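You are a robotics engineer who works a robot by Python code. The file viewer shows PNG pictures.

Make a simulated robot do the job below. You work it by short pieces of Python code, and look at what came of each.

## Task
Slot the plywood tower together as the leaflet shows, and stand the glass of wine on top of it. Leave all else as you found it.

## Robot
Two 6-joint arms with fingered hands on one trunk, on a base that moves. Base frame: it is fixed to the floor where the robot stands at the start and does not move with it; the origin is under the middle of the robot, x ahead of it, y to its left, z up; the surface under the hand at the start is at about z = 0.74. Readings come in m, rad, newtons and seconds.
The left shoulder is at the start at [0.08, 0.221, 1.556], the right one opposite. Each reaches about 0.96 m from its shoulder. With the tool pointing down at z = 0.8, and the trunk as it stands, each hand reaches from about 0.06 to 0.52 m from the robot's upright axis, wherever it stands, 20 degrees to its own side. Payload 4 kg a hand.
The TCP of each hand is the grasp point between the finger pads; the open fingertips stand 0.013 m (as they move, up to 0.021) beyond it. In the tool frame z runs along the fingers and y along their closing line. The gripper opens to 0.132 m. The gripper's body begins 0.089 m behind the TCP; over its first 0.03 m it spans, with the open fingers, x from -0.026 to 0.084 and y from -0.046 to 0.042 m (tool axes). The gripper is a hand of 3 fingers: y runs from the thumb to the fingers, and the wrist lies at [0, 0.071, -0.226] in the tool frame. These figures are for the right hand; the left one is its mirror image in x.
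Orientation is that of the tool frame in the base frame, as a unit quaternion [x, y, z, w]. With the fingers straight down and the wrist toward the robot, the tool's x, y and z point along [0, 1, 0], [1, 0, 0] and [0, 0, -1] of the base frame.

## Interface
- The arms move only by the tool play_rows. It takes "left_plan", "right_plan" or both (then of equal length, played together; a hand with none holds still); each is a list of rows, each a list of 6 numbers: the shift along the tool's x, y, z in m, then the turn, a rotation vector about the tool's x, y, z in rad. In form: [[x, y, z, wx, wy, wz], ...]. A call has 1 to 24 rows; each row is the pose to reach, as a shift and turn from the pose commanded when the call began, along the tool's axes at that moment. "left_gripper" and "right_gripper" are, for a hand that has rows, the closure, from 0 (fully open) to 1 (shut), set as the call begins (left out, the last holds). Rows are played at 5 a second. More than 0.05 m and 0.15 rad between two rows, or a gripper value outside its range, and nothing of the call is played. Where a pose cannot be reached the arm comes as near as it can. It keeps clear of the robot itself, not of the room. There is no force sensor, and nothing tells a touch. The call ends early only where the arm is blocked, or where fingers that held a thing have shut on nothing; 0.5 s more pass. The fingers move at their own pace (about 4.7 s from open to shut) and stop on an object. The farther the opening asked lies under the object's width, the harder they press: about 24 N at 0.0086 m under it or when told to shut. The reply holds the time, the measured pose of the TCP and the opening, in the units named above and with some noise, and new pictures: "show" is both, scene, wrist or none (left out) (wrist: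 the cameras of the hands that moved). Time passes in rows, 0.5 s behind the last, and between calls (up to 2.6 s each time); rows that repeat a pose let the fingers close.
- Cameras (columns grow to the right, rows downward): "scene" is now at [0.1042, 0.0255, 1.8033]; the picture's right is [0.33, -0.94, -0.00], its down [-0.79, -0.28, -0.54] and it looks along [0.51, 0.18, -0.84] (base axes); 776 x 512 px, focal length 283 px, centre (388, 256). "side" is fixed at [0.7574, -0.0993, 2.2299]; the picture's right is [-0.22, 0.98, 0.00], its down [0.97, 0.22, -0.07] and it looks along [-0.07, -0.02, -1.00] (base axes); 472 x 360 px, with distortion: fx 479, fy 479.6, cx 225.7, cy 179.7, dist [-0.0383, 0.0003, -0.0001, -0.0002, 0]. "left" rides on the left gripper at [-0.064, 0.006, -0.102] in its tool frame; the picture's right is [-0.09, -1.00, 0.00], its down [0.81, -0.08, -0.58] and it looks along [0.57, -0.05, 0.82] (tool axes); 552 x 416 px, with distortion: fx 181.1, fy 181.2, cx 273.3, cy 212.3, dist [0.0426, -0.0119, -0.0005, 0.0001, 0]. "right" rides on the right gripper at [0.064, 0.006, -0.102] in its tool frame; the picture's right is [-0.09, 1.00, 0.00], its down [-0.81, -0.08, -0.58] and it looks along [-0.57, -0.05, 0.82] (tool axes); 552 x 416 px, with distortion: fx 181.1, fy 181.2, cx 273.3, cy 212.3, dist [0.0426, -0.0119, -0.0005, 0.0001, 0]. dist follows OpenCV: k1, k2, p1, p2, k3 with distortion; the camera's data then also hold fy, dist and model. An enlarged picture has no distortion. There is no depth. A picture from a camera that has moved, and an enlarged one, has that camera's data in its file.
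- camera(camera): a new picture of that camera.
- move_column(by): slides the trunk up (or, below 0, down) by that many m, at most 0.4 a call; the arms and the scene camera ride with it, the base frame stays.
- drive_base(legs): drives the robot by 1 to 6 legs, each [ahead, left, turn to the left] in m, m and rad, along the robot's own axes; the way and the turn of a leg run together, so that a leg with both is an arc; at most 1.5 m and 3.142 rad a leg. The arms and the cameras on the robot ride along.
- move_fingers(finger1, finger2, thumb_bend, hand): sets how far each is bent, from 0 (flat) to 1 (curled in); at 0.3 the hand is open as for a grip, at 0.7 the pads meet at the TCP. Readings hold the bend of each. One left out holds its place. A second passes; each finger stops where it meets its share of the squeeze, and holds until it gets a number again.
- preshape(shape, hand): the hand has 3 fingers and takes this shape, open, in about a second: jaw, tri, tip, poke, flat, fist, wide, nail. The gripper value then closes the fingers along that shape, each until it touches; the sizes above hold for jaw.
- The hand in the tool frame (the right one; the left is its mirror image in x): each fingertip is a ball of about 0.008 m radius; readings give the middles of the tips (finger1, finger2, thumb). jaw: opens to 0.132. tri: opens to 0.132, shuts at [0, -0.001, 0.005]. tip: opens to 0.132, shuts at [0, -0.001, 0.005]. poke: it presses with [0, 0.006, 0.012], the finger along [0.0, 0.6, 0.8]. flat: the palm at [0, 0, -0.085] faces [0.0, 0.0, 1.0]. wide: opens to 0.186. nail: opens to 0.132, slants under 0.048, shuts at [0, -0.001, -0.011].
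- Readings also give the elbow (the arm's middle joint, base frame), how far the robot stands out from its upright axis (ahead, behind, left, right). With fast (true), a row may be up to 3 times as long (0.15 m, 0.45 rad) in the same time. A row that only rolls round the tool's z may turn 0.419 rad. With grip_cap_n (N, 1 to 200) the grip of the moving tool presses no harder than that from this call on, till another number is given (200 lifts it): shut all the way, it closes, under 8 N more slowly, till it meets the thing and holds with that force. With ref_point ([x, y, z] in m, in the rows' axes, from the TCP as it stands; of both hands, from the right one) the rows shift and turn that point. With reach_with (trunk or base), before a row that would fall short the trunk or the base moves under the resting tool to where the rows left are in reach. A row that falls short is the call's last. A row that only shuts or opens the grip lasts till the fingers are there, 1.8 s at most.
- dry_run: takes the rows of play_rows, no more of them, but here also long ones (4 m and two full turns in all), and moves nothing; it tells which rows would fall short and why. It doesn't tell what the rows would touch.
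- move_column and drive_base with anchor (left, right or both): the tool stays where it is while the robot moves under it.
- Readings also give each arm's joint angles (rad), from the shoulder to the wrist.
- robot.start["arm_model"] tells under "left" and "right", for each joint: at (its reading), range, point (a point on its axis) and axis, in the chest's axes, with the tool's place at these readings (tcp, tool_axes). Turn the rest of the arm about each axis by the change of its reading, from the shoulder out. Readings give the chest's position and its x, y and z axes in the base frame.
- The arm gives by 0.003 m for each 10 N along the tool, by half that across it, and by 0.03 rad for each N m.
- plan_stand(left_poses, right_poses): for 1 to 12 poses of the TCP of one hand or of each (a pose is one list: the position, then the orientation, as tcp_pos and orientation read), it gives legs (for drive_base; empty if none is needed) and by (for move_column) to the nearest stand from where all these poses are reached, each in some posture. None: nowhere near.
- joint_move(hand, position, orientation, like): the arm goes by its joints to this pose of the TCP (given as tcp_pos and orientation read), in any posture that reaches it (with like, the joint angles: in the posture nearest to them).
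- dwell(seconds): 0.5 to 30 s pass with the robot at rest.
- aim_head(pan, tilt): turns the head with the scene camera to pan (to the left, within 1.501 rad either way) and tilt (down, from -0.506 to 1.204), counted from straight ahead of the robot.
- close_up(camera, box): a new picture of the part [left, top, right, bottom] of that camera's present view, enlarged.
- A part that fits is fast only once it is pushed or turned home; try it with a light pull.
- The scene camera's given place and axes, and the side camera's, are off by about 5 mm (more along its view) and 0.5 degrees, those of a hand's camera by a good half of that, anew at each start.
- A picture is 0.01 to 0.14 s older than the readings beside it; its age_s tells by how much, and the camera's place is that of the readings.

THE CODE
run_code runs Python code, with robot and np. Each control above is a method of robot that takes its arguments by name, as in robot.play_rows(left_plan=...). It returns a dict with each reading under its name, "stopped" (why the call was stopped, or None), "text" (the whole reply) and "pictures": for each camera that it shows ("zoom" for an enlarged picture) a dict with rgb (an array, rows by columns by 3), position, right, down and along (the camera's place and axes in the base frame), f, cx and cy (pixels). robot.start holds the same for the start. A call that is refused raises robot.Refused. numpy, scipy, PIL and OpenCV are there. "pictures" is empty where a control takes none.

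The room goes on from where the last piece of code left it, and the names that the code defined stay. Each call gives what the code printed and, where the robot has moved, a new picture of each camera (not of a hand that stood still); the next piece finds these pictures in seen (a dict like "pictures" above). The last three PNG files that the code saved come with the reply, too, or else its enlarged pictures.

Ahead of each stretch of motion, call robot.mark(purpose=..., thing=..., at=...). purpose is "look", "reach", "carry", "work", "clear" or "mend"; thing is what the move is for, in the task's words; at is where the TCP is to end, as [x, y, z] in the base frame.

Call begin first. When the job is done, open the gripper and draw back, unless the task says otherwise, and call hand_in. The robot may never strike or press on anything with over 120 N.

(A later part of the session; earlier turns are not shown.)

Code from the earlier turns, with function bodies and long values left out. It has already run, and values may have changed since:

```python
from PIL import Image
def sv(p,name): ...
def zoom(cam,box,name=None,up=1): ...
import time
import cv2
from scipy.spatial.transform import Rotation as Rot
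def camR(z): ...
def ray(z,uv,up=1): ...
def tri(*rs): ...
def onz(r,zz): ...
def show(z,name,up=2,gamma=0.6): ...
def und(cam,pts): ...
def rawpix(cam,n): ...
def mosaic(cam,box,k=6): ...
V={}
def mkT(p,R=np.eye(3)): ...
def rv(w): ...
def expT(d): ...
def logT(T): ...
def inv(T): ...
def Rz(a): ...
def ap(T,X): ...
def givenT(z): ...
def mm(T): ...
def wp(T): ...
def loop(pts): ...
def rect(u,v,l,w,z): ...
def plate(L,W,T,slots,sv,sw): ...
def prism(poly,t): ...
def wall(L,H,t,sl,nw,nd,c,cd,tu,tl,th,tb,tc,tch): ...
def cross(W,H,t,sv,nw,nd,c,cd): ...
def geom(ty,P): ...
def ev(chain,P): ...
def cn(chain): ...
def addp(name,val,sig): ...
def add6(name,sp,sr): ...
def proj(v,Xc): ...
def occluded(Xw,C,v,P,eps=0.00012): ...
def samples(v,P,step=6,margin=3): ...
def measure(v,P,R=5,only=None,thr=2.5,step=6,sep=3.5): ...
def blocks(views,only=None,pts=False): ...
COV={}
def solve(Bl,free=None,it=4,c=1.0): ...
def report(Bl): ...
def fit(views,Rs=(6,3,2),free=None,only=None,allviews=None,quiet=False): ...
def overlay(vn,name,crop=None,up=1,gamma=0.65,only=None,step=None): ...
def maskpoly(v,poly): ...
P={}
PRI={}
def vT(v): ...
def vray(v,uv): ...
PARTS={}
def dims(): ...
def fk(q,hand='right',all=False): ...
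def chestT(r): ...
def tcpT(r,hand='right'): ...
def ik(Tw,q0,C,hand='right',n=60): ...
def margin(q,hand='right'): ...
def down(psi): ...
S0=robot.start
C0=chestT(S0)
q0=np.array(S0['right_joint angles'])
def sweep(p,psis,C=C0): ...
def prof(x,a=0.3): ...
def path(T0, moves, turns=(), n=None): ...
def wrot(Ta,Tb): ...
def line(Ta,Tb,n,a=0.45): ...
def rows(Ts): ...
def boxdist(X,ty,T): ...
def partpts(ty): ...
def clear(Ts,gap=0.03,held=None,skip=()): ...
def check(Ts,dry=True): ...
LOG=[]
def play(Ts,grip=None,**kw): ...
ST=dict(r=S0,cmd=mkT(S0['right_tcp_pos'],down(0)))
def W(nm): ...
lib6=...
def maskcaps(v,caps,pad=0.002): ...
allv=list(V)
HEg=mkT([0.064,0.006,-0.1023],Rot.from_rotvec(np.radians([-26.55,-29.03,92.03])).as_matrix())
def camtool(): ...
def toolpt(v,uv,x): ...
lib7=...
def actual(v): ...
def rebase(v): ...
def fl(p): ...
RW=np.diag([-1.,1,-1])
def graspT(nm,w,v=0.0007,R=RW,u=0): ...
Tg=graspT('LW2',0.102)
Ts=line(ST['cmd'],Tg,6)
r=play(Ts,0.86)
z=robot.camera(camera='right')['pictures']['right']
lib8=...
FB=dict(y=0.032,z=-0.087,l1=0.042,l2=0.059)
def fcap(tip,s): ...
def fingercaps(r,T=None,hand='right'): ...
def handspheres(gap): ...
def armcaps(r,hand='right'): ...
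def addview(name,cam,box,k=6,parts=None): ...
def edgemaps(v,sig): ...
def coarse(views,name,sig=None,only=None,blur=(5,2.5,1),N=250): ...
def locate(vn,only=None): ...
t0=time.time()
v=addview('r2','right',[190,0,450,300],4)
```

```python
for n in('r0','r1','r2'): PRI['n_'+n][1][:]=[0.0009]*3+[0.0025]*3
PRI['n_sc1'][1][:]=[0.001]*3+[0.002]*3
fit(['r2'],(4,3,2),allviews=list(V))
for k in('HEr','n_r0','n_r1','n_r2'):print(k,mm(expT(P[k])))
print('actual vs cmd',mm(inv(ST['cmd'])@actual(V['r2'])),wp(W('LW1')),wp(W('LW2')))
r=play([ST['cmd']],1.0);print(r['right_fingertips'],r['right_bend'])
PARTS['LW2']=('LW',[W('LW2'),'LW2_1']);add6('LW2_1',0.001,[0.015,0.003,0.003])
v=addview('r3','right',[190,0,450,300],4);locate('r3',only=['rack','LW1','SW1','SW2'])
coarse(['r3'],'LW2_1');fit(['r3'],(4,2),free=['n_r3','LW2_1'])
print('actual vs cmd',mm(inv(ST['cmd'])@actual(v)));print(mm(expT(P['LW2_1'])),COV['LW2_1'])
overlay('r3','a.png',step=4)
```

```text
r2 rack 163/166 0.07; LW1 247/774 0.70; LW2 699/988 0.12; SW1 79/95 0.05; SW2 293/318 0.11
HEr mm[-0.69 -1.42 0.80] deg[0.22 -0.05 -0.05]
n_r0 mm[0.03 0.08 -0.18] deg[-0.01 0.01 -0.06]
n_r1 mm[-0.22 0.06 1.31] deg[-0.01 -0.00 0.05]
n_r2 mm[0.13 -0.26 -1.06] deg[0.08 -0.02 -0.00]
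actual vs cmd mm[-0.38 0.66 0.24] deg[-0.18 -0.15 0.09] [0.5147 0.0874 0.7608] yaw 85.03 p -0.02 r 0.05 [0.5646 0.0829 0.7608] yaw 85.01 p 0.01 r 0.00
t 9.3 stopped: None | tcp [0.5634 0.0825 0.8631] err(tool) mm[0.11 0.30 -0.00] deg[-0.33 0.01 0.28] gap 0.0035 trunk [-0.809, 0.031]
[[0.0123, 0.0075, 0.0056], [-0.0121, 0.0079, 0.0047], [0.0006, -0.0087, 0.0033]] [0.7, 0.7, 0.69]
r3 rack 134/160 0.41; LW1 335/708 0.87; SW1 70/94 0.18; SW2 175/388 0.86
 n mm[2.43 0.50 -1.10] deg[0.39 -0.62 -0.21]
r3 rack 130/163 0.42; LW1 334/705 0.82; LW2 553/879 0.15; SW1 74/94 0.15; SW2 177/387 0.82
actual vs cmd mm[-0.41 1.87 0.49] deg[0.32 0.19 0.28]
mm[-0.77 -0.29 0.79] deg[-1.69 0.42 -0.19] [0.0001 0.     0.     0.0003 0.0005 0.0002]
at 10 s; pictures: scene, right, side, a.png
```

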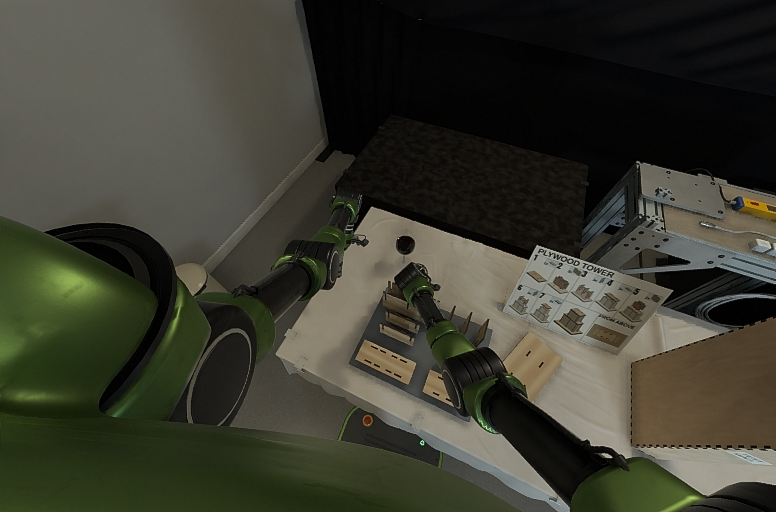

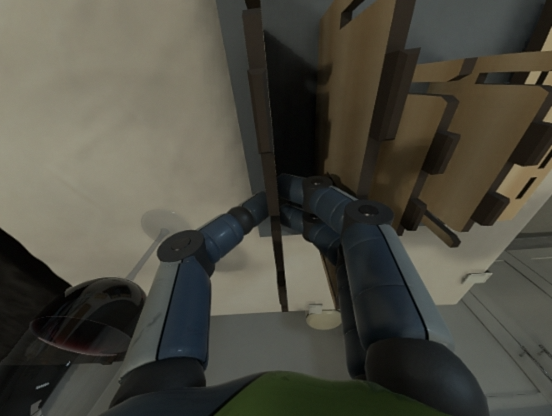

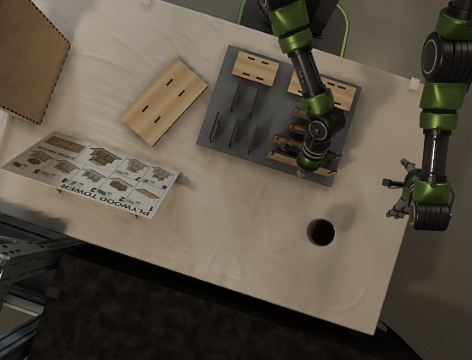

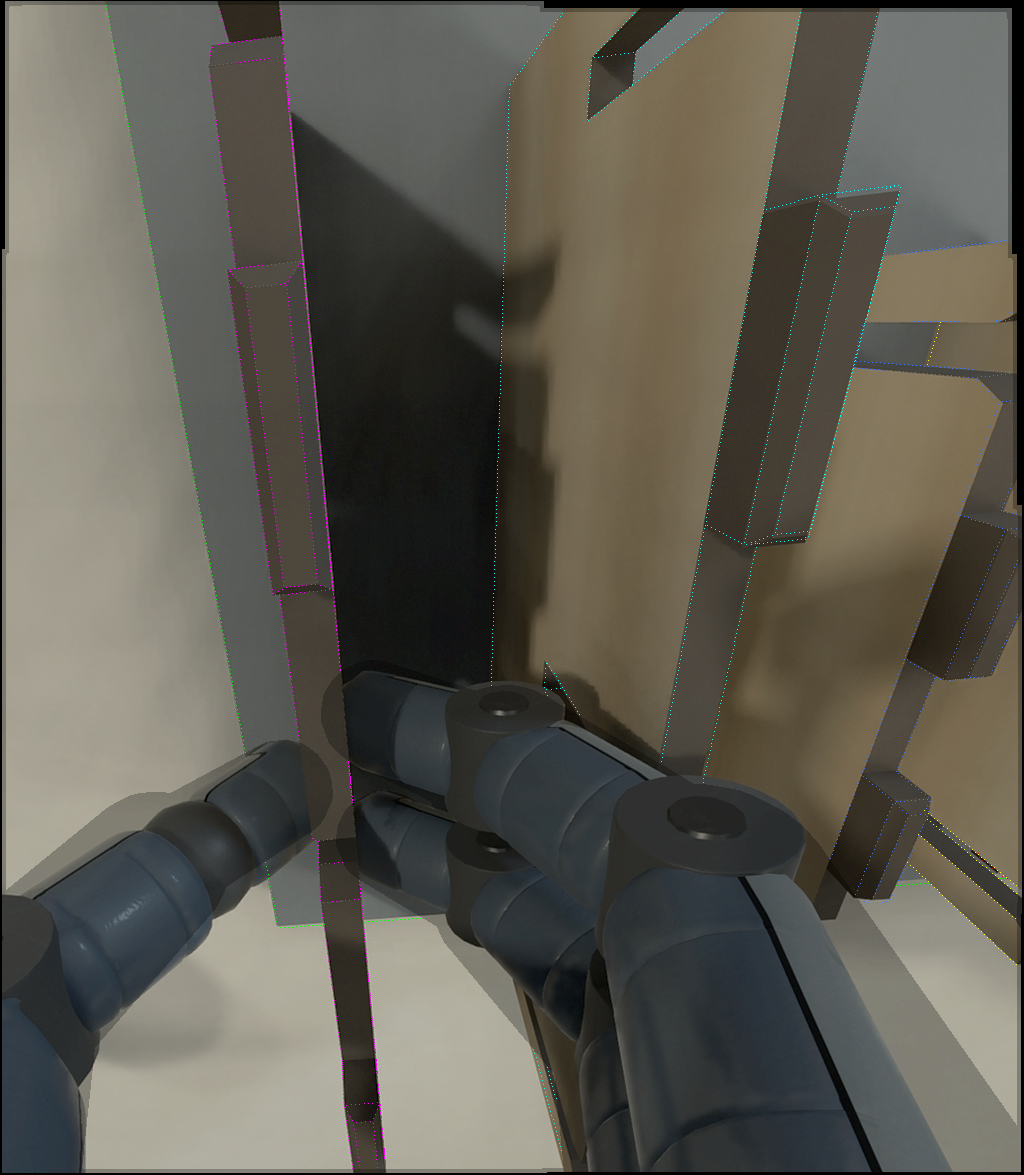

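```python
def loosen(nm,sp=0.001,sr=(0.015,0.003,0.003),T=None):
    k=nm+'_%d'%len(P);add6(k,sp,sr);PARTS[nm]=(PARTS[nm][0],[W(nm) if T is None else T,k]);return k
k1=loosen('LW1',0.0003);V['r3']['parts']['LW1']=PARTS['LW1']
locate('r3',only=['rack','SW1','SW2']);coarse(['r3'],k1);coarse(['r3'],'LW2_1');fit(['r3'],(4,2,2),free=['n_r3','LW2_1',k1])
v=V['r3'];print('actual vs cmd',mm(inv(ST['cmd'])@actual(v)));print(mm(expT(P['LW2_1'])),mm(expT(P[k1])))
G=inv(actual(v))@W('LW2');print('in hand',mm(G@mkT([0,0,0.102],RW)))
robot.mark(purpose='carry',thing='first long wall, to its slots in the base',at=fl(ap(W('base'),np.array([0,-0.026,0.102]))))
Tl=ST['cmd'].copy();Tl[2,3]+=0.14
Ts=line(ST['cmd'],Tl,9,0.5);check(Ts,False)
r=play(Ts);print(r['right_fingertips'])
```

```text
r3 rack 155/161 0.08; SW1 88/104 0.09; SW2 338/367 0.11
 n mm[0.19 -0.25 -1.06] deg[0.07 -0.01 0.00]
r3 rack 156/161 0.06; LW1 661/713 0.17; LW2 552/879 0.15; SW1 88/104 0.09; SW2 358/387 0.11
actual vs cmd mm[-0.38 0.97 0.65] deg[-0.26 -0.15 0.09]
mm[-0.20 -0.18 0.60] deg[-1.11 0.08 -0.00] mm[0.05 -0.26 0.11] deg[0.55 -0.03 -0.01]
in hand mm[0.03 0.00 -0.92] deg[1.37 0.24 -0.09]
margins [0.71 0.77 0.87 0.8  0.74 0.69 0.66 0.65 0.65] qend [-0.64  0.37  0.    1.33 -0.48 -1.19 -2.35] max step [0.031 0.   ]
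t 11.7 stopped: None | tcp [0.5628 0.0806 1.0028] err(tool) mm[2.06 0.73 0.30] deg[-0.25 -0.07 0.28] gap 0.0035 trunk [-0.809, 0.031]
[[0.0123, 0.0075, 0.0056], [-0.0121, 0.0079, 0.0047], [0.0006, -0.0087, 0.0033]]
at 12 s; pictures: scene, right, side
```

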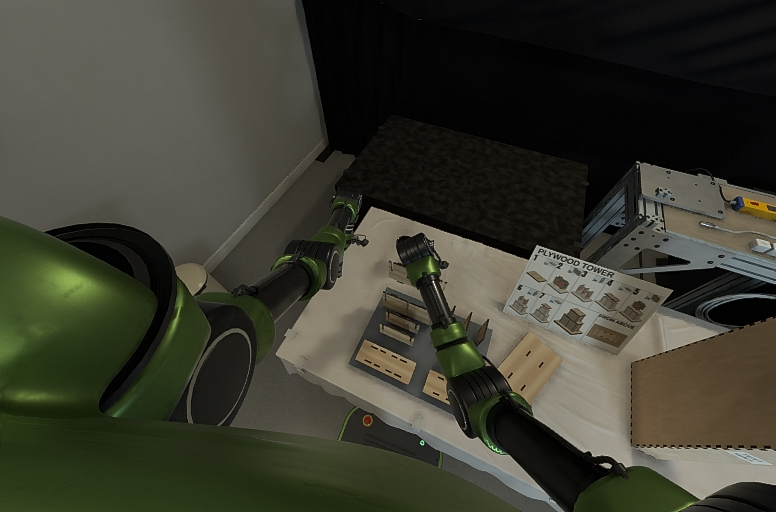

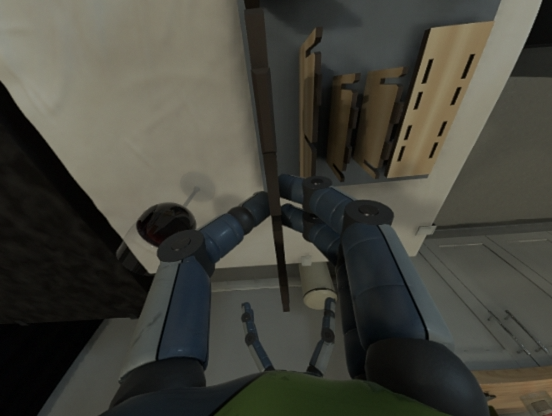

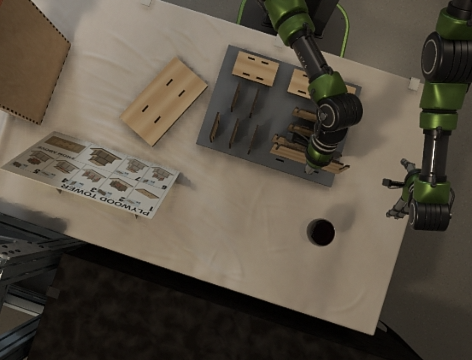

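```python
lib9='''
def camT(cam):
    if cam=='side': return vT(V['sd0'])
    if cam=='scene': return vT(V[[n for n in V if V[n]['cam']=='scene'][-1]])
    return ST['cmd']@camtool()
def boxfor(cam,X,pad=6):
    Xc=ap(inv(camT(cam)),X);Xc=Xc[Xc[:,2]>0.02];uv=rawpix(cam,Xc[:,:2]/Xc[:,2:]);return [*(uv.min(0)-pad),*(uv.max(0)+pad)]
def pw(*names): return np.concatenate([ap(W(n),partpts(PARTS[n][0])) for n in names])
def look(tag,held=None,G=None,refs=(),hbox=None,k=4,sig=(0.001,0.001,0.001,0.03,0.01,0.01),cams=('right','scene','side'),loose=(),pics=True):
    vs=[];free=[]
    if held: PARTS[held]=(PARTS[held][0],[ST['cmd']@G])
    X=pw(*([held] if held else []),*refs);static=[p for p in PARTS if p!=held]
    if 'right' in cams:
        b=hbox or boxfor('right',X,10);b[3]=min(b[3],320);v=addview('r'+tag,'right',b,k);vs.append('r'+tag);free.append('n_r'+tag)
        # prior of the camera's pose: half reading, half command
        n='n_r'+tag;m=0.5*logT(inv(givenT(v))@ST['cmd']@HEg);addp(n,m,[0.001]*3+[0.003]*3)
        if held:
            g='g'+tag;addp(g,np.zeros(6),np.array(sig)*2);PARTS[held]=(PARTS[held][0],v['chain']+[inv(camtool()),g,G]);v['parts']=dict(PARTS);free.append(g)
            coarse(['r'+tag],g,sig)
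        coarse(['r'+tag],n)
    if 'scene' in cams:
        last=V[[n for n in V if V[n]['cam']=='scene'][-1]]
        v=addview('sc'+tag,'scene',boxfor('scene',X));vs.append('sc'+tag);free.append('n_sc'+tag);add6('n_sc'+tag,0.001,0.002);coarse(['sc'+tag],'n_sc'+tag,[0.0005]*3+[0.001]*3,only=static)
    if 'side' in cams: addview('sd'+tag,'side',boxfor('side',X));vs.append('sd'+tag)
    if held: coarse(vs,g,np.array(sig)*[.3,.3,.3,.6,.3,.3])
    free+=list(loose)
    fit(vs,(4,2.5,2),free=free)
    if 'right' in cams:
        A=actual(V['r'+tag]);print('actual vs cmd',mm(inv(ST['cmd'])@A));ST['A']=A
        if held:
            ST['G']=inv(A)@W(held);print('grip change',mm(expT(P[g])),'sd',np.round(COV[g][:3]*1e3,2),np.round(np.degrees(COV[g][3:]),2));print(held,wp(W(held)))
    if pics: sheet(vs)
    return vs
def sheet(vs,name='a.png',h=800,ov=True):
    ims=[overlay(n,None,up=h/V[n]['rgb'].shape[0],only=None if ov else []) for n in vs]
    a=np.concatenate([i[:h-1] for i in ims],1);Image.fromarray(a).save(name)
'''
exec(lib9)
t0=time.time()
vs=look('4','LW2',G,refs=['deck','SW1']);print(time.time()-t0)
print('in hand',mm(ST['G']@mkT([0,0,0.102],RW)))
```

```text
r4 deck 531/560 0.06; rack 195/196 0.06; LW1 106/386 1.01; LW2 450/575 0.12; SW1 297/392 0.09; SW2 254/337 0.10
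sc4 deck 336/340 0.12; roof 22/64 0.09; rack 227/241 0.09; LW1 76/193 1.13; LW2 90/101 0.10; SW1 109/165 0.12; SW2 117/169 0.13; CL1 9/16 0.31
sd4 deck 83/129 0.05; roof 65/66 0.09; rack 144/147 0.14; LW1 15/40 0.13; LW2 150/211 0.09; SW1 61/90 0.12; SW2 46/70 0.08
actual vs cmd mm[0.18 0.21 0.22] deg[-0.19 -0.17 0.10]
grip change mm[0.00 0.22 -0.05] deg[2.35 0.05 -0.17] sd [0.01 0.01 0.02] [0.02 0.02 0.01]
LW2 [0.5695 0.0816 0.9020] yaw 85.15 p 0.14 r -3.52
20.805341958999634
in hand mm[0.03 0.26 -0.97] deg[3.71 0.29 -0.25]
at 12 s; pictures: none, as the robot has not moved
```

```python
def sheet(vs,name='a.png',h=1100,ov=True):
    im=lambda n,H,Wd:overlay(n,None,up=min(H/V[n]['rgb'].shape[0],Wd/V[n]['rgb'].shape[1]),only=None if ov else [])
    a=im(vs[0],h,1050);rest=[im(n,h//max(len(vs)-1,1)-1,750) for n in vs[1:]]
    out=np.zeros((h+1,a.shape[1]+max([b.shape[1] for b in rest]+[0]),3),np.uint8);out[:a.shape[0],:a.shape[1]]=a;y=0
    for b in rest: out[y:y+b.shape[0],a.shape[1]:a.shape[1]+b.shape[1]]=b;y+=b.shape[0]
    Image.fromarray(out[:max(y,a.shape[0])]).save(name)
sheet(vs)
rebase(V['r4'])
goal=W('base')@mkT([0,-0.026,0]);G=ST['G']
Tp=goal@mkT([0,0,0.0114+0.012])@inv(G);d=(Tp-ST['cmd'])[:3,3]
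Ts=path(ST['cmd'],[([d[0],d[1],0],0,18),([0,0,d[2]],13,23,0.5)],[(wrot(ST['cmd'],Tp),0,19,0.28)]);check(Ts);clear(Ts,0.002,('LW2',G))
```

```text
rebase mm[0.18 0.21 0.22] deg[-0.19 -0.17 0.10]
margins [0.65 0.68 0.73 0.71 0.64 0.57 0.51 0.46 0.42 0.39 0.37 0.34 0.31 0.27 0.23 0.21 0.22 0.26 0.31 0.36 0.39 0.4  0.4 ] qend [ 0.3   0.1   0.    1.36 -0.62 -1.61 -1.34] max step [0.049 0.146]
dry: every row is in reach
right fingertips at the last pose, as now bent (base frame): [[0.442, -0.379, 0.879], [0.463, -0.39, 0.88], [0.444, -0.399, 0.88]]
clear: LW2-LW1 26.2@4, LW2-CL1 21.7@5, LW2-CL2 23.1@7, LW2-CL3 22.8@8, LW2-base 12.0@22
at 12 s; pictures: scene, side, a.png
```

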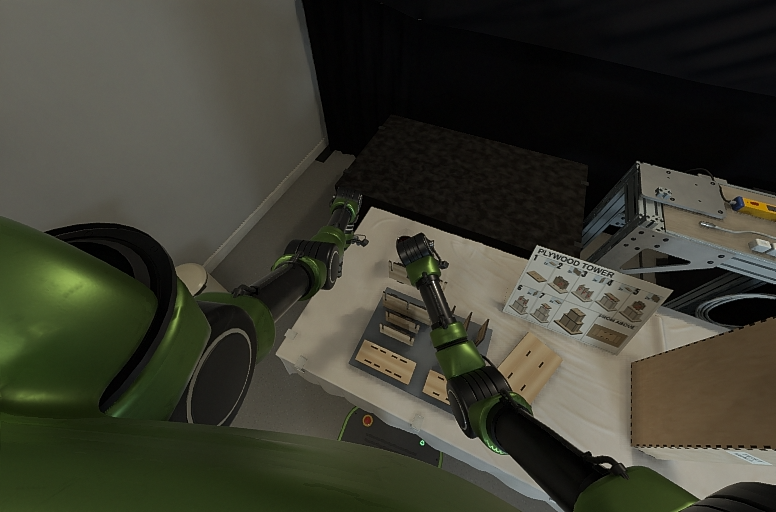

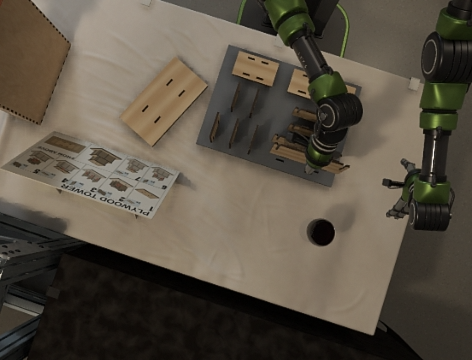

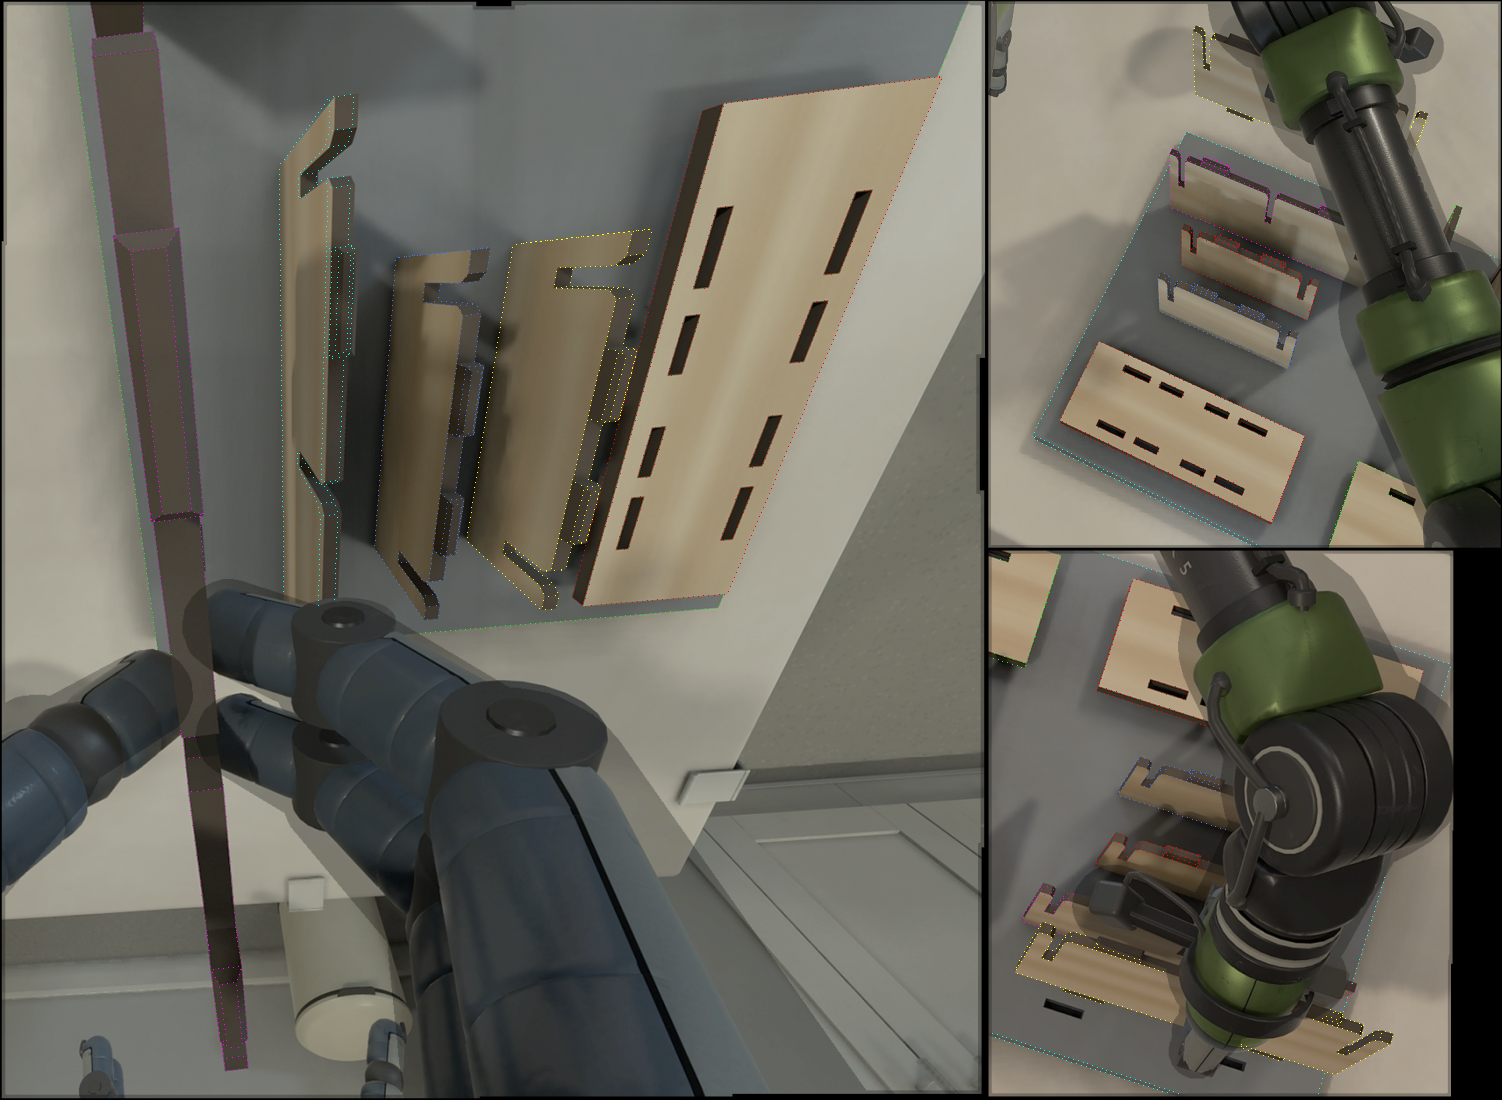

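```python
r=play(Ts)
kb=loosen('base',[0.0003,0.0003,0.0001],[0.0002,0.0002,0.002])
vs=look('5','LW2',G,refs=['base'],loose=[kb])
print('base moved',mm(expT(P[kb])));print('wall vs goal',mm(inv(goal)@W('LW2')))
```

```text
t 17.1 stopped: None | tcp [ 0.4478 -0.3927  0.8834] err(tool) mm[-1.52 -1.76 0.43] deg[-0.16 -0.01 0.10] gap 0.0038 trunk [-0.809, 0.031]
r5 base 315/322 0.11; LW2 523/575 0.09
sc5 base 159/288 0.06; roof 12/12 0.09; rack 104/104 0.07; LW2 67/79 0.06; CL2 14/14 0.04; CL3 67/71 0.05; CS2 41/44 0.06
sd5 base 337/339 0.09; rack 92/92 0.20; LW2 95/148 0.06; CL3 33/33 0.22
actual vs cmd mm[-2.24 -0.67 0.25] deg[-0.11 -0.01 -0.04]
grip change mm[-0.04 -0.09 -0.02] deg[0.14 0.31 -0.12] sd [0.01 0.01 0.02] [0.02 0.01 0.01]
LW2 [0.4485 -0.3918 0.7827] yaw -28.78 p 0.29 r -0.03
base moved mm[-0.02 -0.03 -0.01] deg[-0.00 -0.00 -0.03]
wall vs goal mm[1.77 -0.81 23.14] deg[-0.03 0.29 0.18]
at 17 s; pictures: scene, right, side, a.png
```

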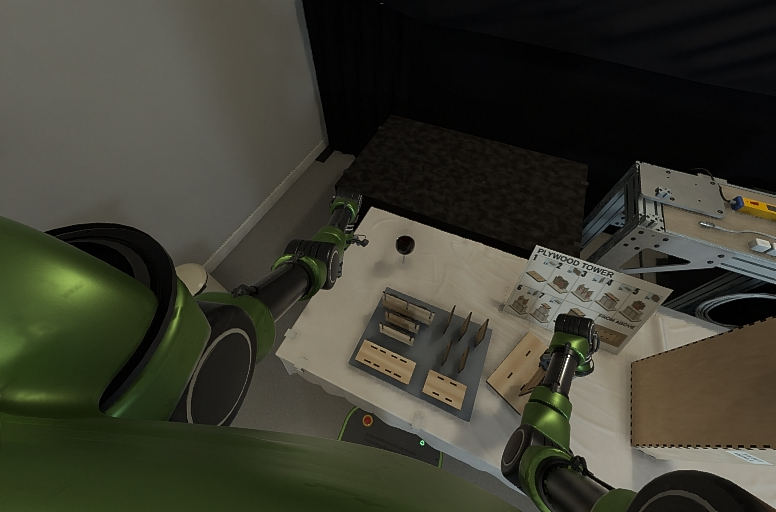

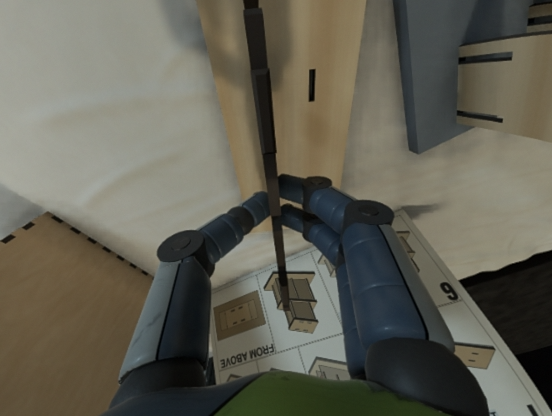

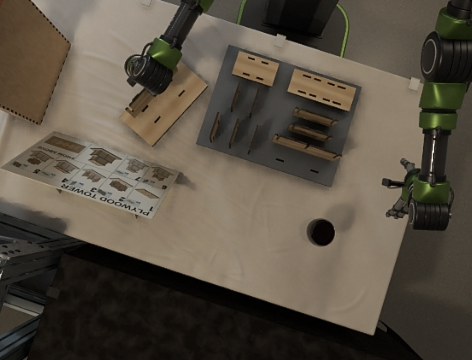

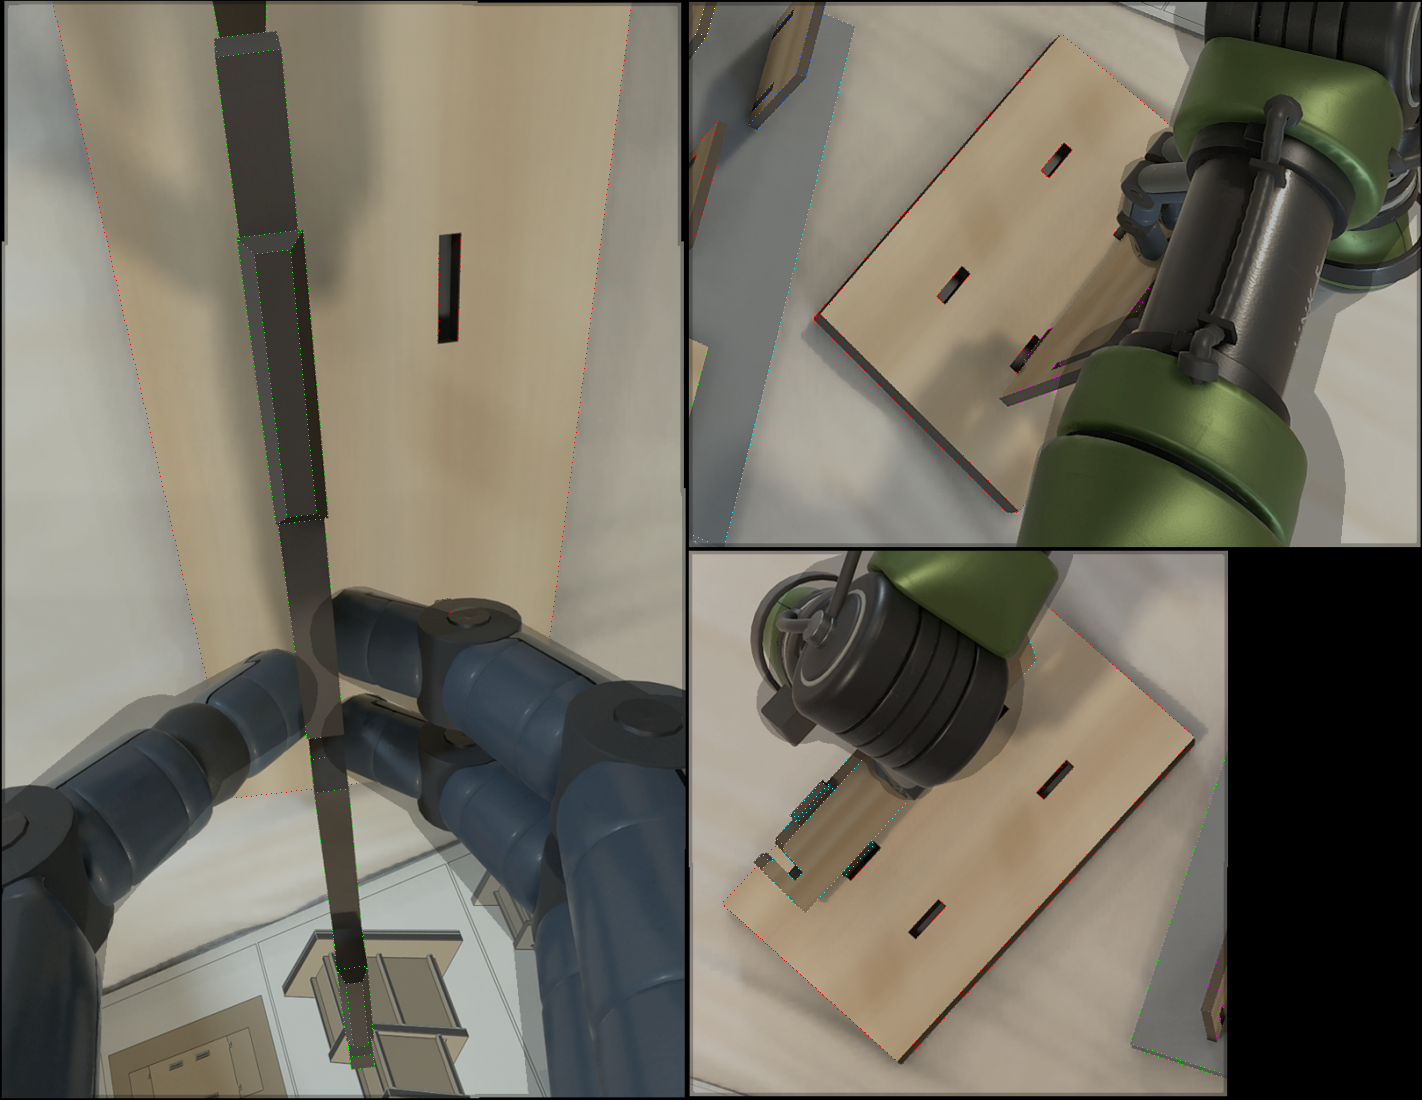

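```python
addp('tbL',0.0114,0.003);fit(['sc4','sd4','sc5','sd5'],(4,2),free=['tbL'],quiet=True);print(P['tbL'],COV['tbL'])
def at(h): return goal@mkT([0,0,h])@inv(ST['G'])
def lower(h,n,nc=None):
    T0=ST['cmd'];T1=at(h);d=(T1-T0)[:3,3];nc=nc or n
    return path(T0,[([d[0],d[1],0],0,nc),([0,0,d[2]],0,n)],[(wrot(T0,T1),0,nc,0.45)])
ST['cmd']=ST['A']
r=play(lower(0.0125,4,3))
vs=look('6','LW2',ST['G'],refs=['base'],loose=[kb],sig=(0.0005,0.0005,0.0005,0.01,0.005,0.005))
print('wall vs goal',mm(inv(goal)@W('LW2')))
```

```text
[0.0115] [0.0002]
t 18.3 stopped: None | tcp [ 0.4464 -0.3891  0.8743] err(tool) mm[1.41 0.72 -1.25] deg[0.01 0.41 -0.01] gap 0.0038 trunk [-0.809, 0.031]
r6 base 325/328 0.12; LW2 525/576 0.08
sc6 base 144/279 0.04; roof 18/18 0.06; rack 105/106 0.06; LW2 63/82 0.05; CL2 17/17 0.03; CL3 67/71 0.06; CS2 50/54 0.07
sd6 base 331/355 0.10; rack 92/92 0.27; LW2 74/145 0.07; CL3 33/35 0.39
actual vs cmd mm[1.29 -0.38 0.19] deg[0.03 0.31 -0.17]
grip change mm[0.00 -0.01 -0.01] deg[0.00 0.00 0.01] sd [0.01 0.01 0.02] [0.02 0.01 0.01]
LW2 [0.4456 -0.3898 0.7718] yaw -28.78 p 0.30 r -0.04
wall vs goal mm[-1.82 -0.43 12.28] deg[-0.03 0.30 0.18]
at 18 s; pictures: scene, right, side, a.png
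```

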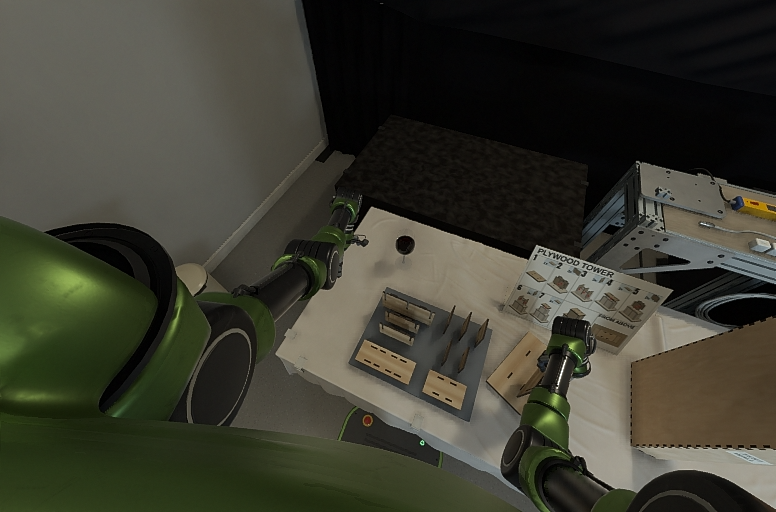

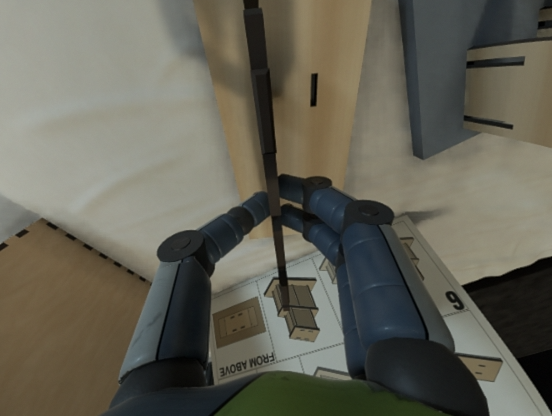

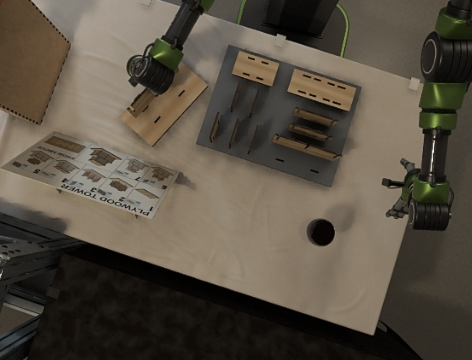

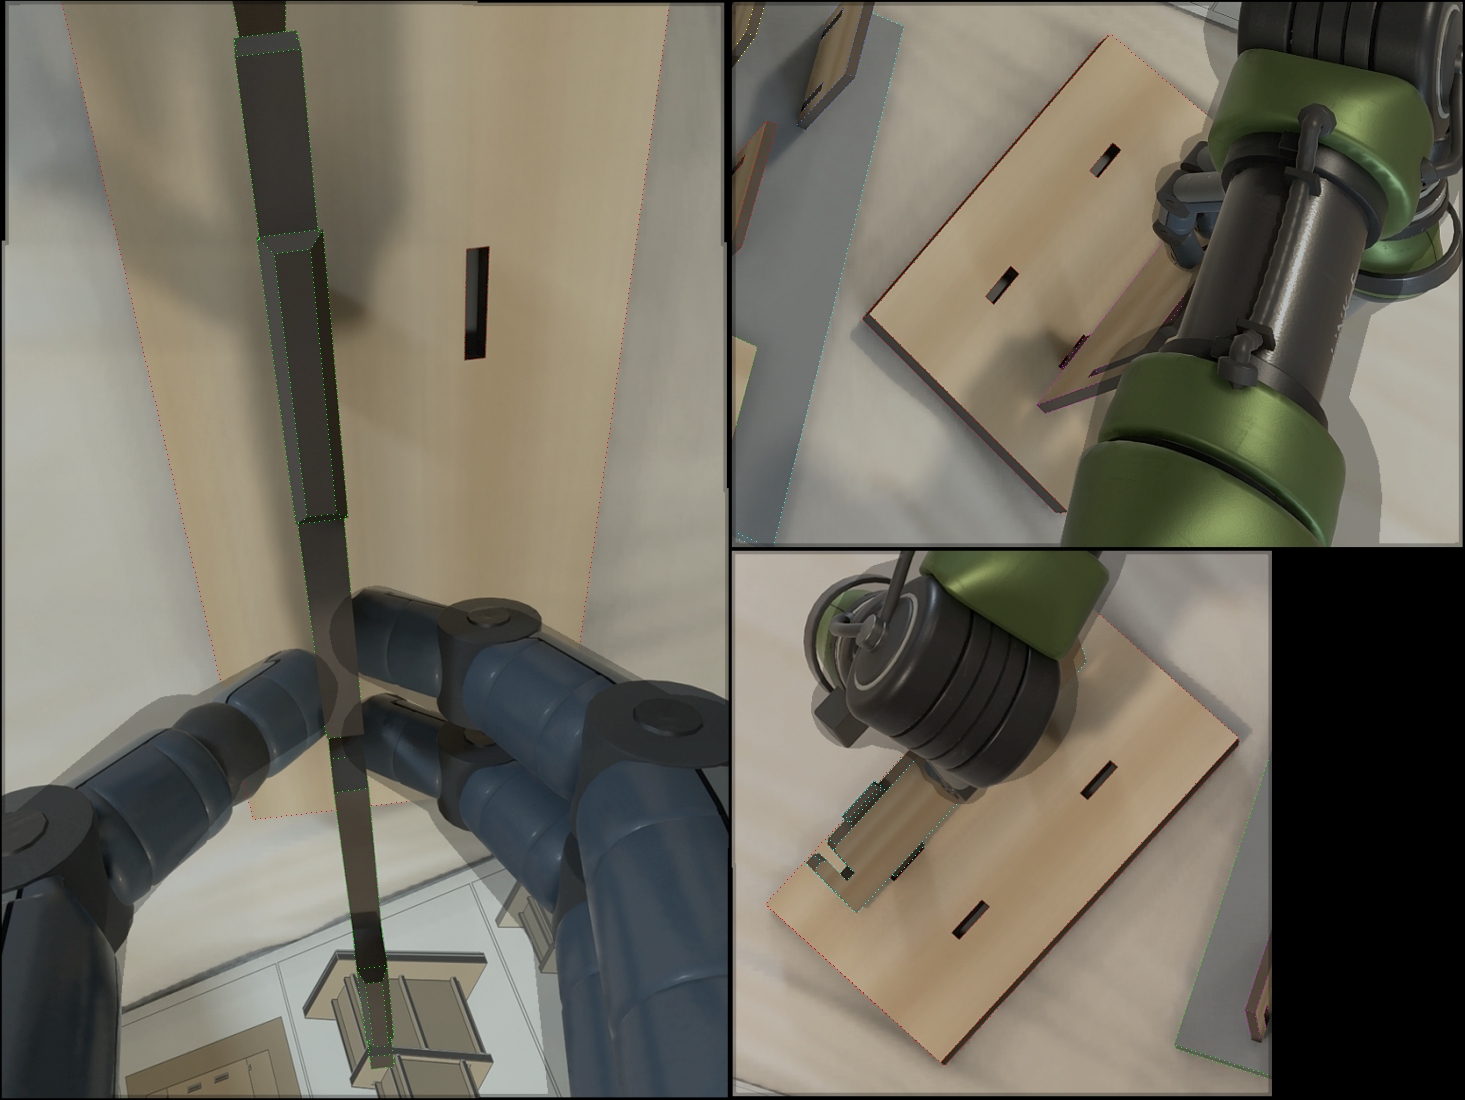

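```python
for n in V:
    if V[n]['cam']=='scene': print(n,mm(vT(V[n])@inv(vT(V['sc0']))),(vT(V[n])-vT(V['sc0']))[:3,3]*1000)
for T,r_ in LOG:
    print(r_['t'],np.array(r_['right_joint angles']),np.array(r_['left_tcp_pos']),np.array(r_['left_joint angles']),np.array(r_['chest position']),r_['robot x, y, heading'])
for n in ('r4','r5','r6'): print(n,wp(actual(V[n])),'| cmd',wp(V[n]['cmd']),'| fk',wp(C0@fk(np.array(V[n]['r']['right_joint angles']))))
print(LOG[-1][1]['text'])
```

```text
sc0 mm[-0.00 -0.00 0.00] deg[0.00 0.00 0.00] [0. 0. 0.]
sc1 mm[0.17 0.21 -0.24] deg[-0.00 -0.03 0.01] [-0.802   0.3819 -0.1886]
sc4 mm[-0.55 -0.08 0.41] deg[-0.03 0.01 -0.02] [-0.0746  0.8582  0.3668]
sc5 mm[-0.13 0.16 0.02] deg[0.07 -0.03 0.01] [-0.998  -1.8809  0.0918]
sc6 mm[0.00 0.16 -0.15] deg[0.06 -0.03 0.00] [-0.8863 -1.8224 -0.0764]
5.3 [-0.646  0.391  0.     1.077 -0.548 -0.984 -2.215] [0.5868 0.3453 0.9351] [ 0.213  0.691  0.     0.606 -0.148 -1.979 -0.223] [0.0049 0.003  1.556 ] [-0.0026, -0.003, -0.001]
7.8 [-0.644  0.463  0.     0.778 -0.644 -0.794 -2.053] [0.5867 0.3451 0.9352] [ 0.213  0.691  0.     0.607 -0.148 -1.981 -0.223] [0.0048 0.0029 1.556 ] [-0.0026, -0.003, -0.001]
9.3 [-0.644  0.464  0.     0.775 -0.644 -0.792 -2.053] [0.5869 0.3452 0.9352] [ 0.213  0.691  0.     0.607 -0.148 -1.981 -0.223] [0.0051 0.003  1.556 ] [-0.0026, -0.003, -0.001]
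11.7 [-0.642  0.363  0.     1.354 -0.476 -1.199 -2.353] [0.5867 0.3451 0.9352] [ 0.213  0.691  0.     0.607 -0.148 -1.981 -0.223] [0.0049 0.0028 1.556 ] [-0.0026, -0.003, -0.001]
17.1 [ 0.304  0.098  0.     1.377 -0.616 -1.607 -1.342] [0.5863 0.3438 0.9354] [ 0.213  0.693  0.     0.604 -0.148 -1.977 -0.223] [0.0034 0.0003 1.5569] [-0.0026, -0.003, -0.001]
18.3 [ 0.3    0.094  0.     1.347 -0.616 -1.583 -1.323] [0.5863 0.3438 0.9354] [ 0.213  0.693  0.     0.604 -0.148 -1.977 -0.223] [0.0035 0.0003 1.5569] [-0.0026, -0.003, -0.001]
r4 [0.5635 0.0824 1.0029] yaw -95.09 p 0.16 r 179.81 | cmd [0.5637 0.0826 1.0031] yaw -94.99 p -0.00 r -180.00 | fk [0.5612 0.0796 1.0057] yaw -95.10 p 0.19 r 179.97
r5 [0.4490 -0.3921 0.8837] yaw 150.81 p 0.30 r 176.18 | cmd [0.4473 -0.3904 0.8839] yaw 150.77 p 0.29 r 176.29 | fk [0.4475 -0.3937 0.8862] yaw 150.72 p 0.50 r 176.05
r6 [0.4460 -0.3900 0.8728] yaw 150.82 p 0.30 r 176.18 | cmd [0.4473 -0.3903 0.8730] yaw 150.63 p 0.59 r 176.15 | fk [0.4435 -0.3909 0.8746] yaw 150.86 p 0.31 r 176.13
t: 18.3
left_tcp_pos: [0.5863, 0.3438, 0.9354]
left_orientation: [0.707, 0.707, -0.001, -0.001]
left_finger_gap: 0.1318
left_shape: jaw
left_bend: [0.3, 0.3, 0.3]
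left_fingertips: [[-0.0123, 0.0742, 0.0048], [0.0118, 0.0736, 0.0049], [-0.0002, -0.0754, 0.0042]]
left_joint angles: [0.213, 0.693, 0.0, 0.604, -0.148, -1.977, -0.223]
left_elbow: [0.341, 0.2791, 1.2942]
right_tcp_pos: [0.4464, -0.3891, 0.8743]
right_orientation: [0.253, 0.967, 0.032, 0.01]
right_finger_gap: 0.0038
right_shape: jaw
right_bend: [0.7, 0.7, 0.69]
right_fingertips: [[0.0114, 0.0078, 0.0043], [-0.0121, 0.0079, 0.0047], [0.0006, -0.0087, 0.0033]]
right_joint angles: [0.3, 0.094, 0.0, 1.347, -0.616, -1.583, -1.323]
right_elbow: [0.151, -0.2439, 1.1874]
right joints allow a turn about the tool's z of: [1.047, -1.396]
trunk travel left (down, up): [-0.809, 0.031]
robot x, y, heading: [-0.0026, -0.003, -0.001]
stands out: [0.718, 0.29, 0.392, 0.447]
chest position: [0.0035, 0.0003, 1.5569]
chest axes: [[1.0, 0.0, -0.0029], [0.0, 1.0, 0.0], [0.0029, 0.0, 1.0]]
head pan, tilt: [0.339, 0.991]
at 18 s; pictures: none, as the robot has not moved
```

```python
starts=[mkT(S0['right_tcp_pos'],down(0)),LOG[0][0]@expT(np.r_[np.array([0.05,0.77,-1.46])/1e3,np.radians([0.08,0.26,0.03])]),LOG[1][0],LOG[2][0],actual(V['r4']),actual(V['r5'])]
Tc=starts[0].copy();TC=[]
for s,(T,r_) in zip(starts,LOG): Tc=Tc@inv(s)@T;TC.append(Tc)
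ST['true']=Tc
qp=q0
for Tc_,n,r_ in zip([starts[0]]+TC,['r0','r1','r2','r3','r4','r5','r6'],[S0]+[l[1] for l in LOG]):
    qm=np.array(r_['right_joint angles']);C=C0
    qc,_=ik(Tc_,qm,C);qa,_=ik(actual(V[n]),qm,C)
    w=np.array([0,0.071,-0.226])
    print(n,'err',mm(inv(Tc_)@actual(V[n])),'wrist err',np.round(1e3*(ap(actual(V[n]),w)-ap(Tc_,w)),1),'rot world',np.round(np.degrees(wrot(Tc_,actual(V[n]))),2))
    print('    dq cmd',np.round(np.delete(qc-qp,2),3),'act-cmd',np.round(np.delete(qa-qc,2)*1e3,1),'read-cmd',np.round(np.delete(qm-qc,2)*1e3,1));qp=qc
```

```text
r0 err mm[0.86 -0.32 -0.41] deg[0.09 -0.10 -0.01] wrist err [0.  1.3 0.3] rot world [-0.1   0.09  0.01]
    dq cmd [-0.001  0.024 -0.05  -0.001  0.025 -0.005] act-cmd [-2.1  1.6 -1.9  0.5 -1.2  2.7] read-cmd [  1.3 -24.   49.8   1.4 -25.4   5.4]
r1 err mm[-0.77 0.51 -1.07] deg[0.08 0.23 0.02] wrist err [-0.7  1.8  1. ] rot world [-0.24 -0.06 -0.02]
    dq cmd [-0.353 -0.239  0.364 -0.75   1.028 -2.517] act-cmd [-3.5  1.1  1.3 -4.6 -5.7  1.9] read-cmd [ -3.8 -15.1  31.8  -1.  -16.2  -6.4]
r2 err mm[-0.06 1.35 -1.22] deg[-0.10 0.11 0.12] wrist err [-0.9  0.7  1.3] rot world [-0.1   0.1  -0.12]
    dq cmd [-0.     0.084 -0.325 -0.112  0.201  0.178] act-cmd [ -2.1  -4.7  12.3   4.2 -10.4  -4.2] read-cmd [ -1.6 -27.5  57.3  14.9 -27.  -22.5]
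r3 err mm[-0.06 1.65 -0.81] deg[-0.18 0.11 0.12] wrist err [-0.9  0.7  1. ] rot world [-0.09  0.19 -0.12]
    dq cmd [-0.  0. -0. -0.  0.  0.] act-cmd [-2.1 -3.9  9.9  5.1 -9.9 -4.2] read-cmd [ -1.6 -26.5  54.3  14.9 -25.  -22.5]
r4 err mm[-0.13 1.09 -1.24] deg[-0.11 0.09 0.13] wrist err [-0.6  0.7  1.4] rot world [-0.08  0.12 -0.13]
    dq cmd [ 0.001 -0.116  0.604  0.183 -0.415 -0.317] act-cmd [-1.8 -0.1  4.1 -0.6 -7.7  0.6] read-cmd [ -0.7 -11.9  29.3   0.3 -16.8  -5.9]
r5 err mm[-0.02 -1.42 -1.97] deg[0.02 0.05 0.09] wrist err [-0.5 -1.4  1.9] rot world [ 0.01  0.05 -0.09]
    dq cmd [ 0.936 -0.269  0.029 -0.14  -0.418  1.017] act-cmd [ 3.7 -1.2  7.1 -0.5 -4.3 -5.6] read-cmd [  9.3  -7.6  22.8   0.3  -6.4 -12.3]
r6 err mm[1.27 -1.79 -1.79] deg[0.05 0.35 -0.08] wrist err [-0.8 -1.5  1.6] rot world [0.13 0.33 0.1 ]
    dq cmd [-0.003 -0.001 -0.03   0.001  0.026  0.026] act-cmd [  4.1  -2.2   7.6  -0.4  -5.9 -11.4] read-cmd [  8.5 -10.2  22.9  -0.3  -8.5 -19.6]
at 18 s; pictures: none, as the robot has not moved
```

```python
def play(Ts,grip=None,**kw):
    if grip is not None: kw['right_gripper']=float(grip)
    r=robot.play_rows(right_plan=rows(Ts),**kw);ST['true']=ST['true']@inv(ST['cmd'])@Ts[-1];ST['r']=r;ST['cmd']=Ts[-1];LOG.append((ST['true'],r))
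    print('t %.1f'%r['t'],'stopped:',r['stopped'],'| tcp',np.array(r['right_tcp_pos']),'err(tool)',mm(inv(Ts[-1])@tcpT(r)),'gap',r['right_finger_gap'],'trunk',r['trunk travel left (down, up)'])
    if r['stopped']: print(r['text'])
    return r
def shifts(ds,F=None):
    F=np.eye(3) if F is None else F[:3,:3]
    return [mkT(ST['cmd'][:3,3]+F@np.array(d),ST['cmd'][:3,:3]) for d in ds]
e=ap(inv(goal)@W('LW2'),np.array([0,0,-0.01]));print(e)
ex,ey=-e[0],-e[1]
Ts=shifts([[ex,ey,-0.0003],[ex,ey,-0.0015],[ex,ey,-0.004],[ex,ey,-0.0075],[ex,ey,-0.011],[ex,ey,-0.0135],[ex,ey,-0.0148]],goal)
robot.mark(purpose='work',thing='first long wall, pressed into the base',at=fl(Ts[-1][:3,3]))
r=play(Ts)
kb=loosen('base',[0.0005,0.0005,0.0001],[0.0002,0.0002,0.004])
vs=look('7','LW2',ST['G'],refs=['base'],loose=[kb],sig=(0.0007,0.0005,0.001,0.01,0.01,0.005))
goal=W('base')@mkT([0,-0.026,0]);print('base moved',mm(expT(P[kb])));print('wall vs goal',mm(inv(goal)@W('LW2')))
```

```text
[-0.0019 -0.0004  0.0023]
t 20.0 stopped: None | tcp [ 0.4487 -0.3911  0.8604] err(tool) mm[0.28 -0.28 -2.21] deg[-0.02 0.30 -0.02] gap 0.0036 trunk [-0.809, 0.031]
r7 base 338/340 0.11; LW2 533/581 0.09
sc7 base 148/278 0.04; roof 23/23 0.05; rack 106/108 0.06; LW2 73/84 0.04; CL2 23/23 0.02; CL3 67/71 0.06; CS2 55/59 0.07
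sd7 base 359/360 0.11; rack 92/92 0.28; LW2 93/138 0.06; CL3 33/35 0.39
actual vs cmd mm[1.56 0.05 -2.02] deg[0.05 0.25 -0.16]
grip change mm[0.03 -0.08 -0.32] deg[-0.03 -0.23 0.13] sd [0.01 0.01 0.02] [0.02 0.01 0.01]
LW2 [0.4477 -0.3902 0.7596] yaw -28.94 p 0.02 r -0.03
base moved mm[0.01 0.01 -0.00] deg[-0.00 0.00 0.01]
wall vs goal mm[0.27 0.20 0.04] deg[-0.03 0.02 0.05]
at 20 s; pictures: scene, right, side, a.png
```

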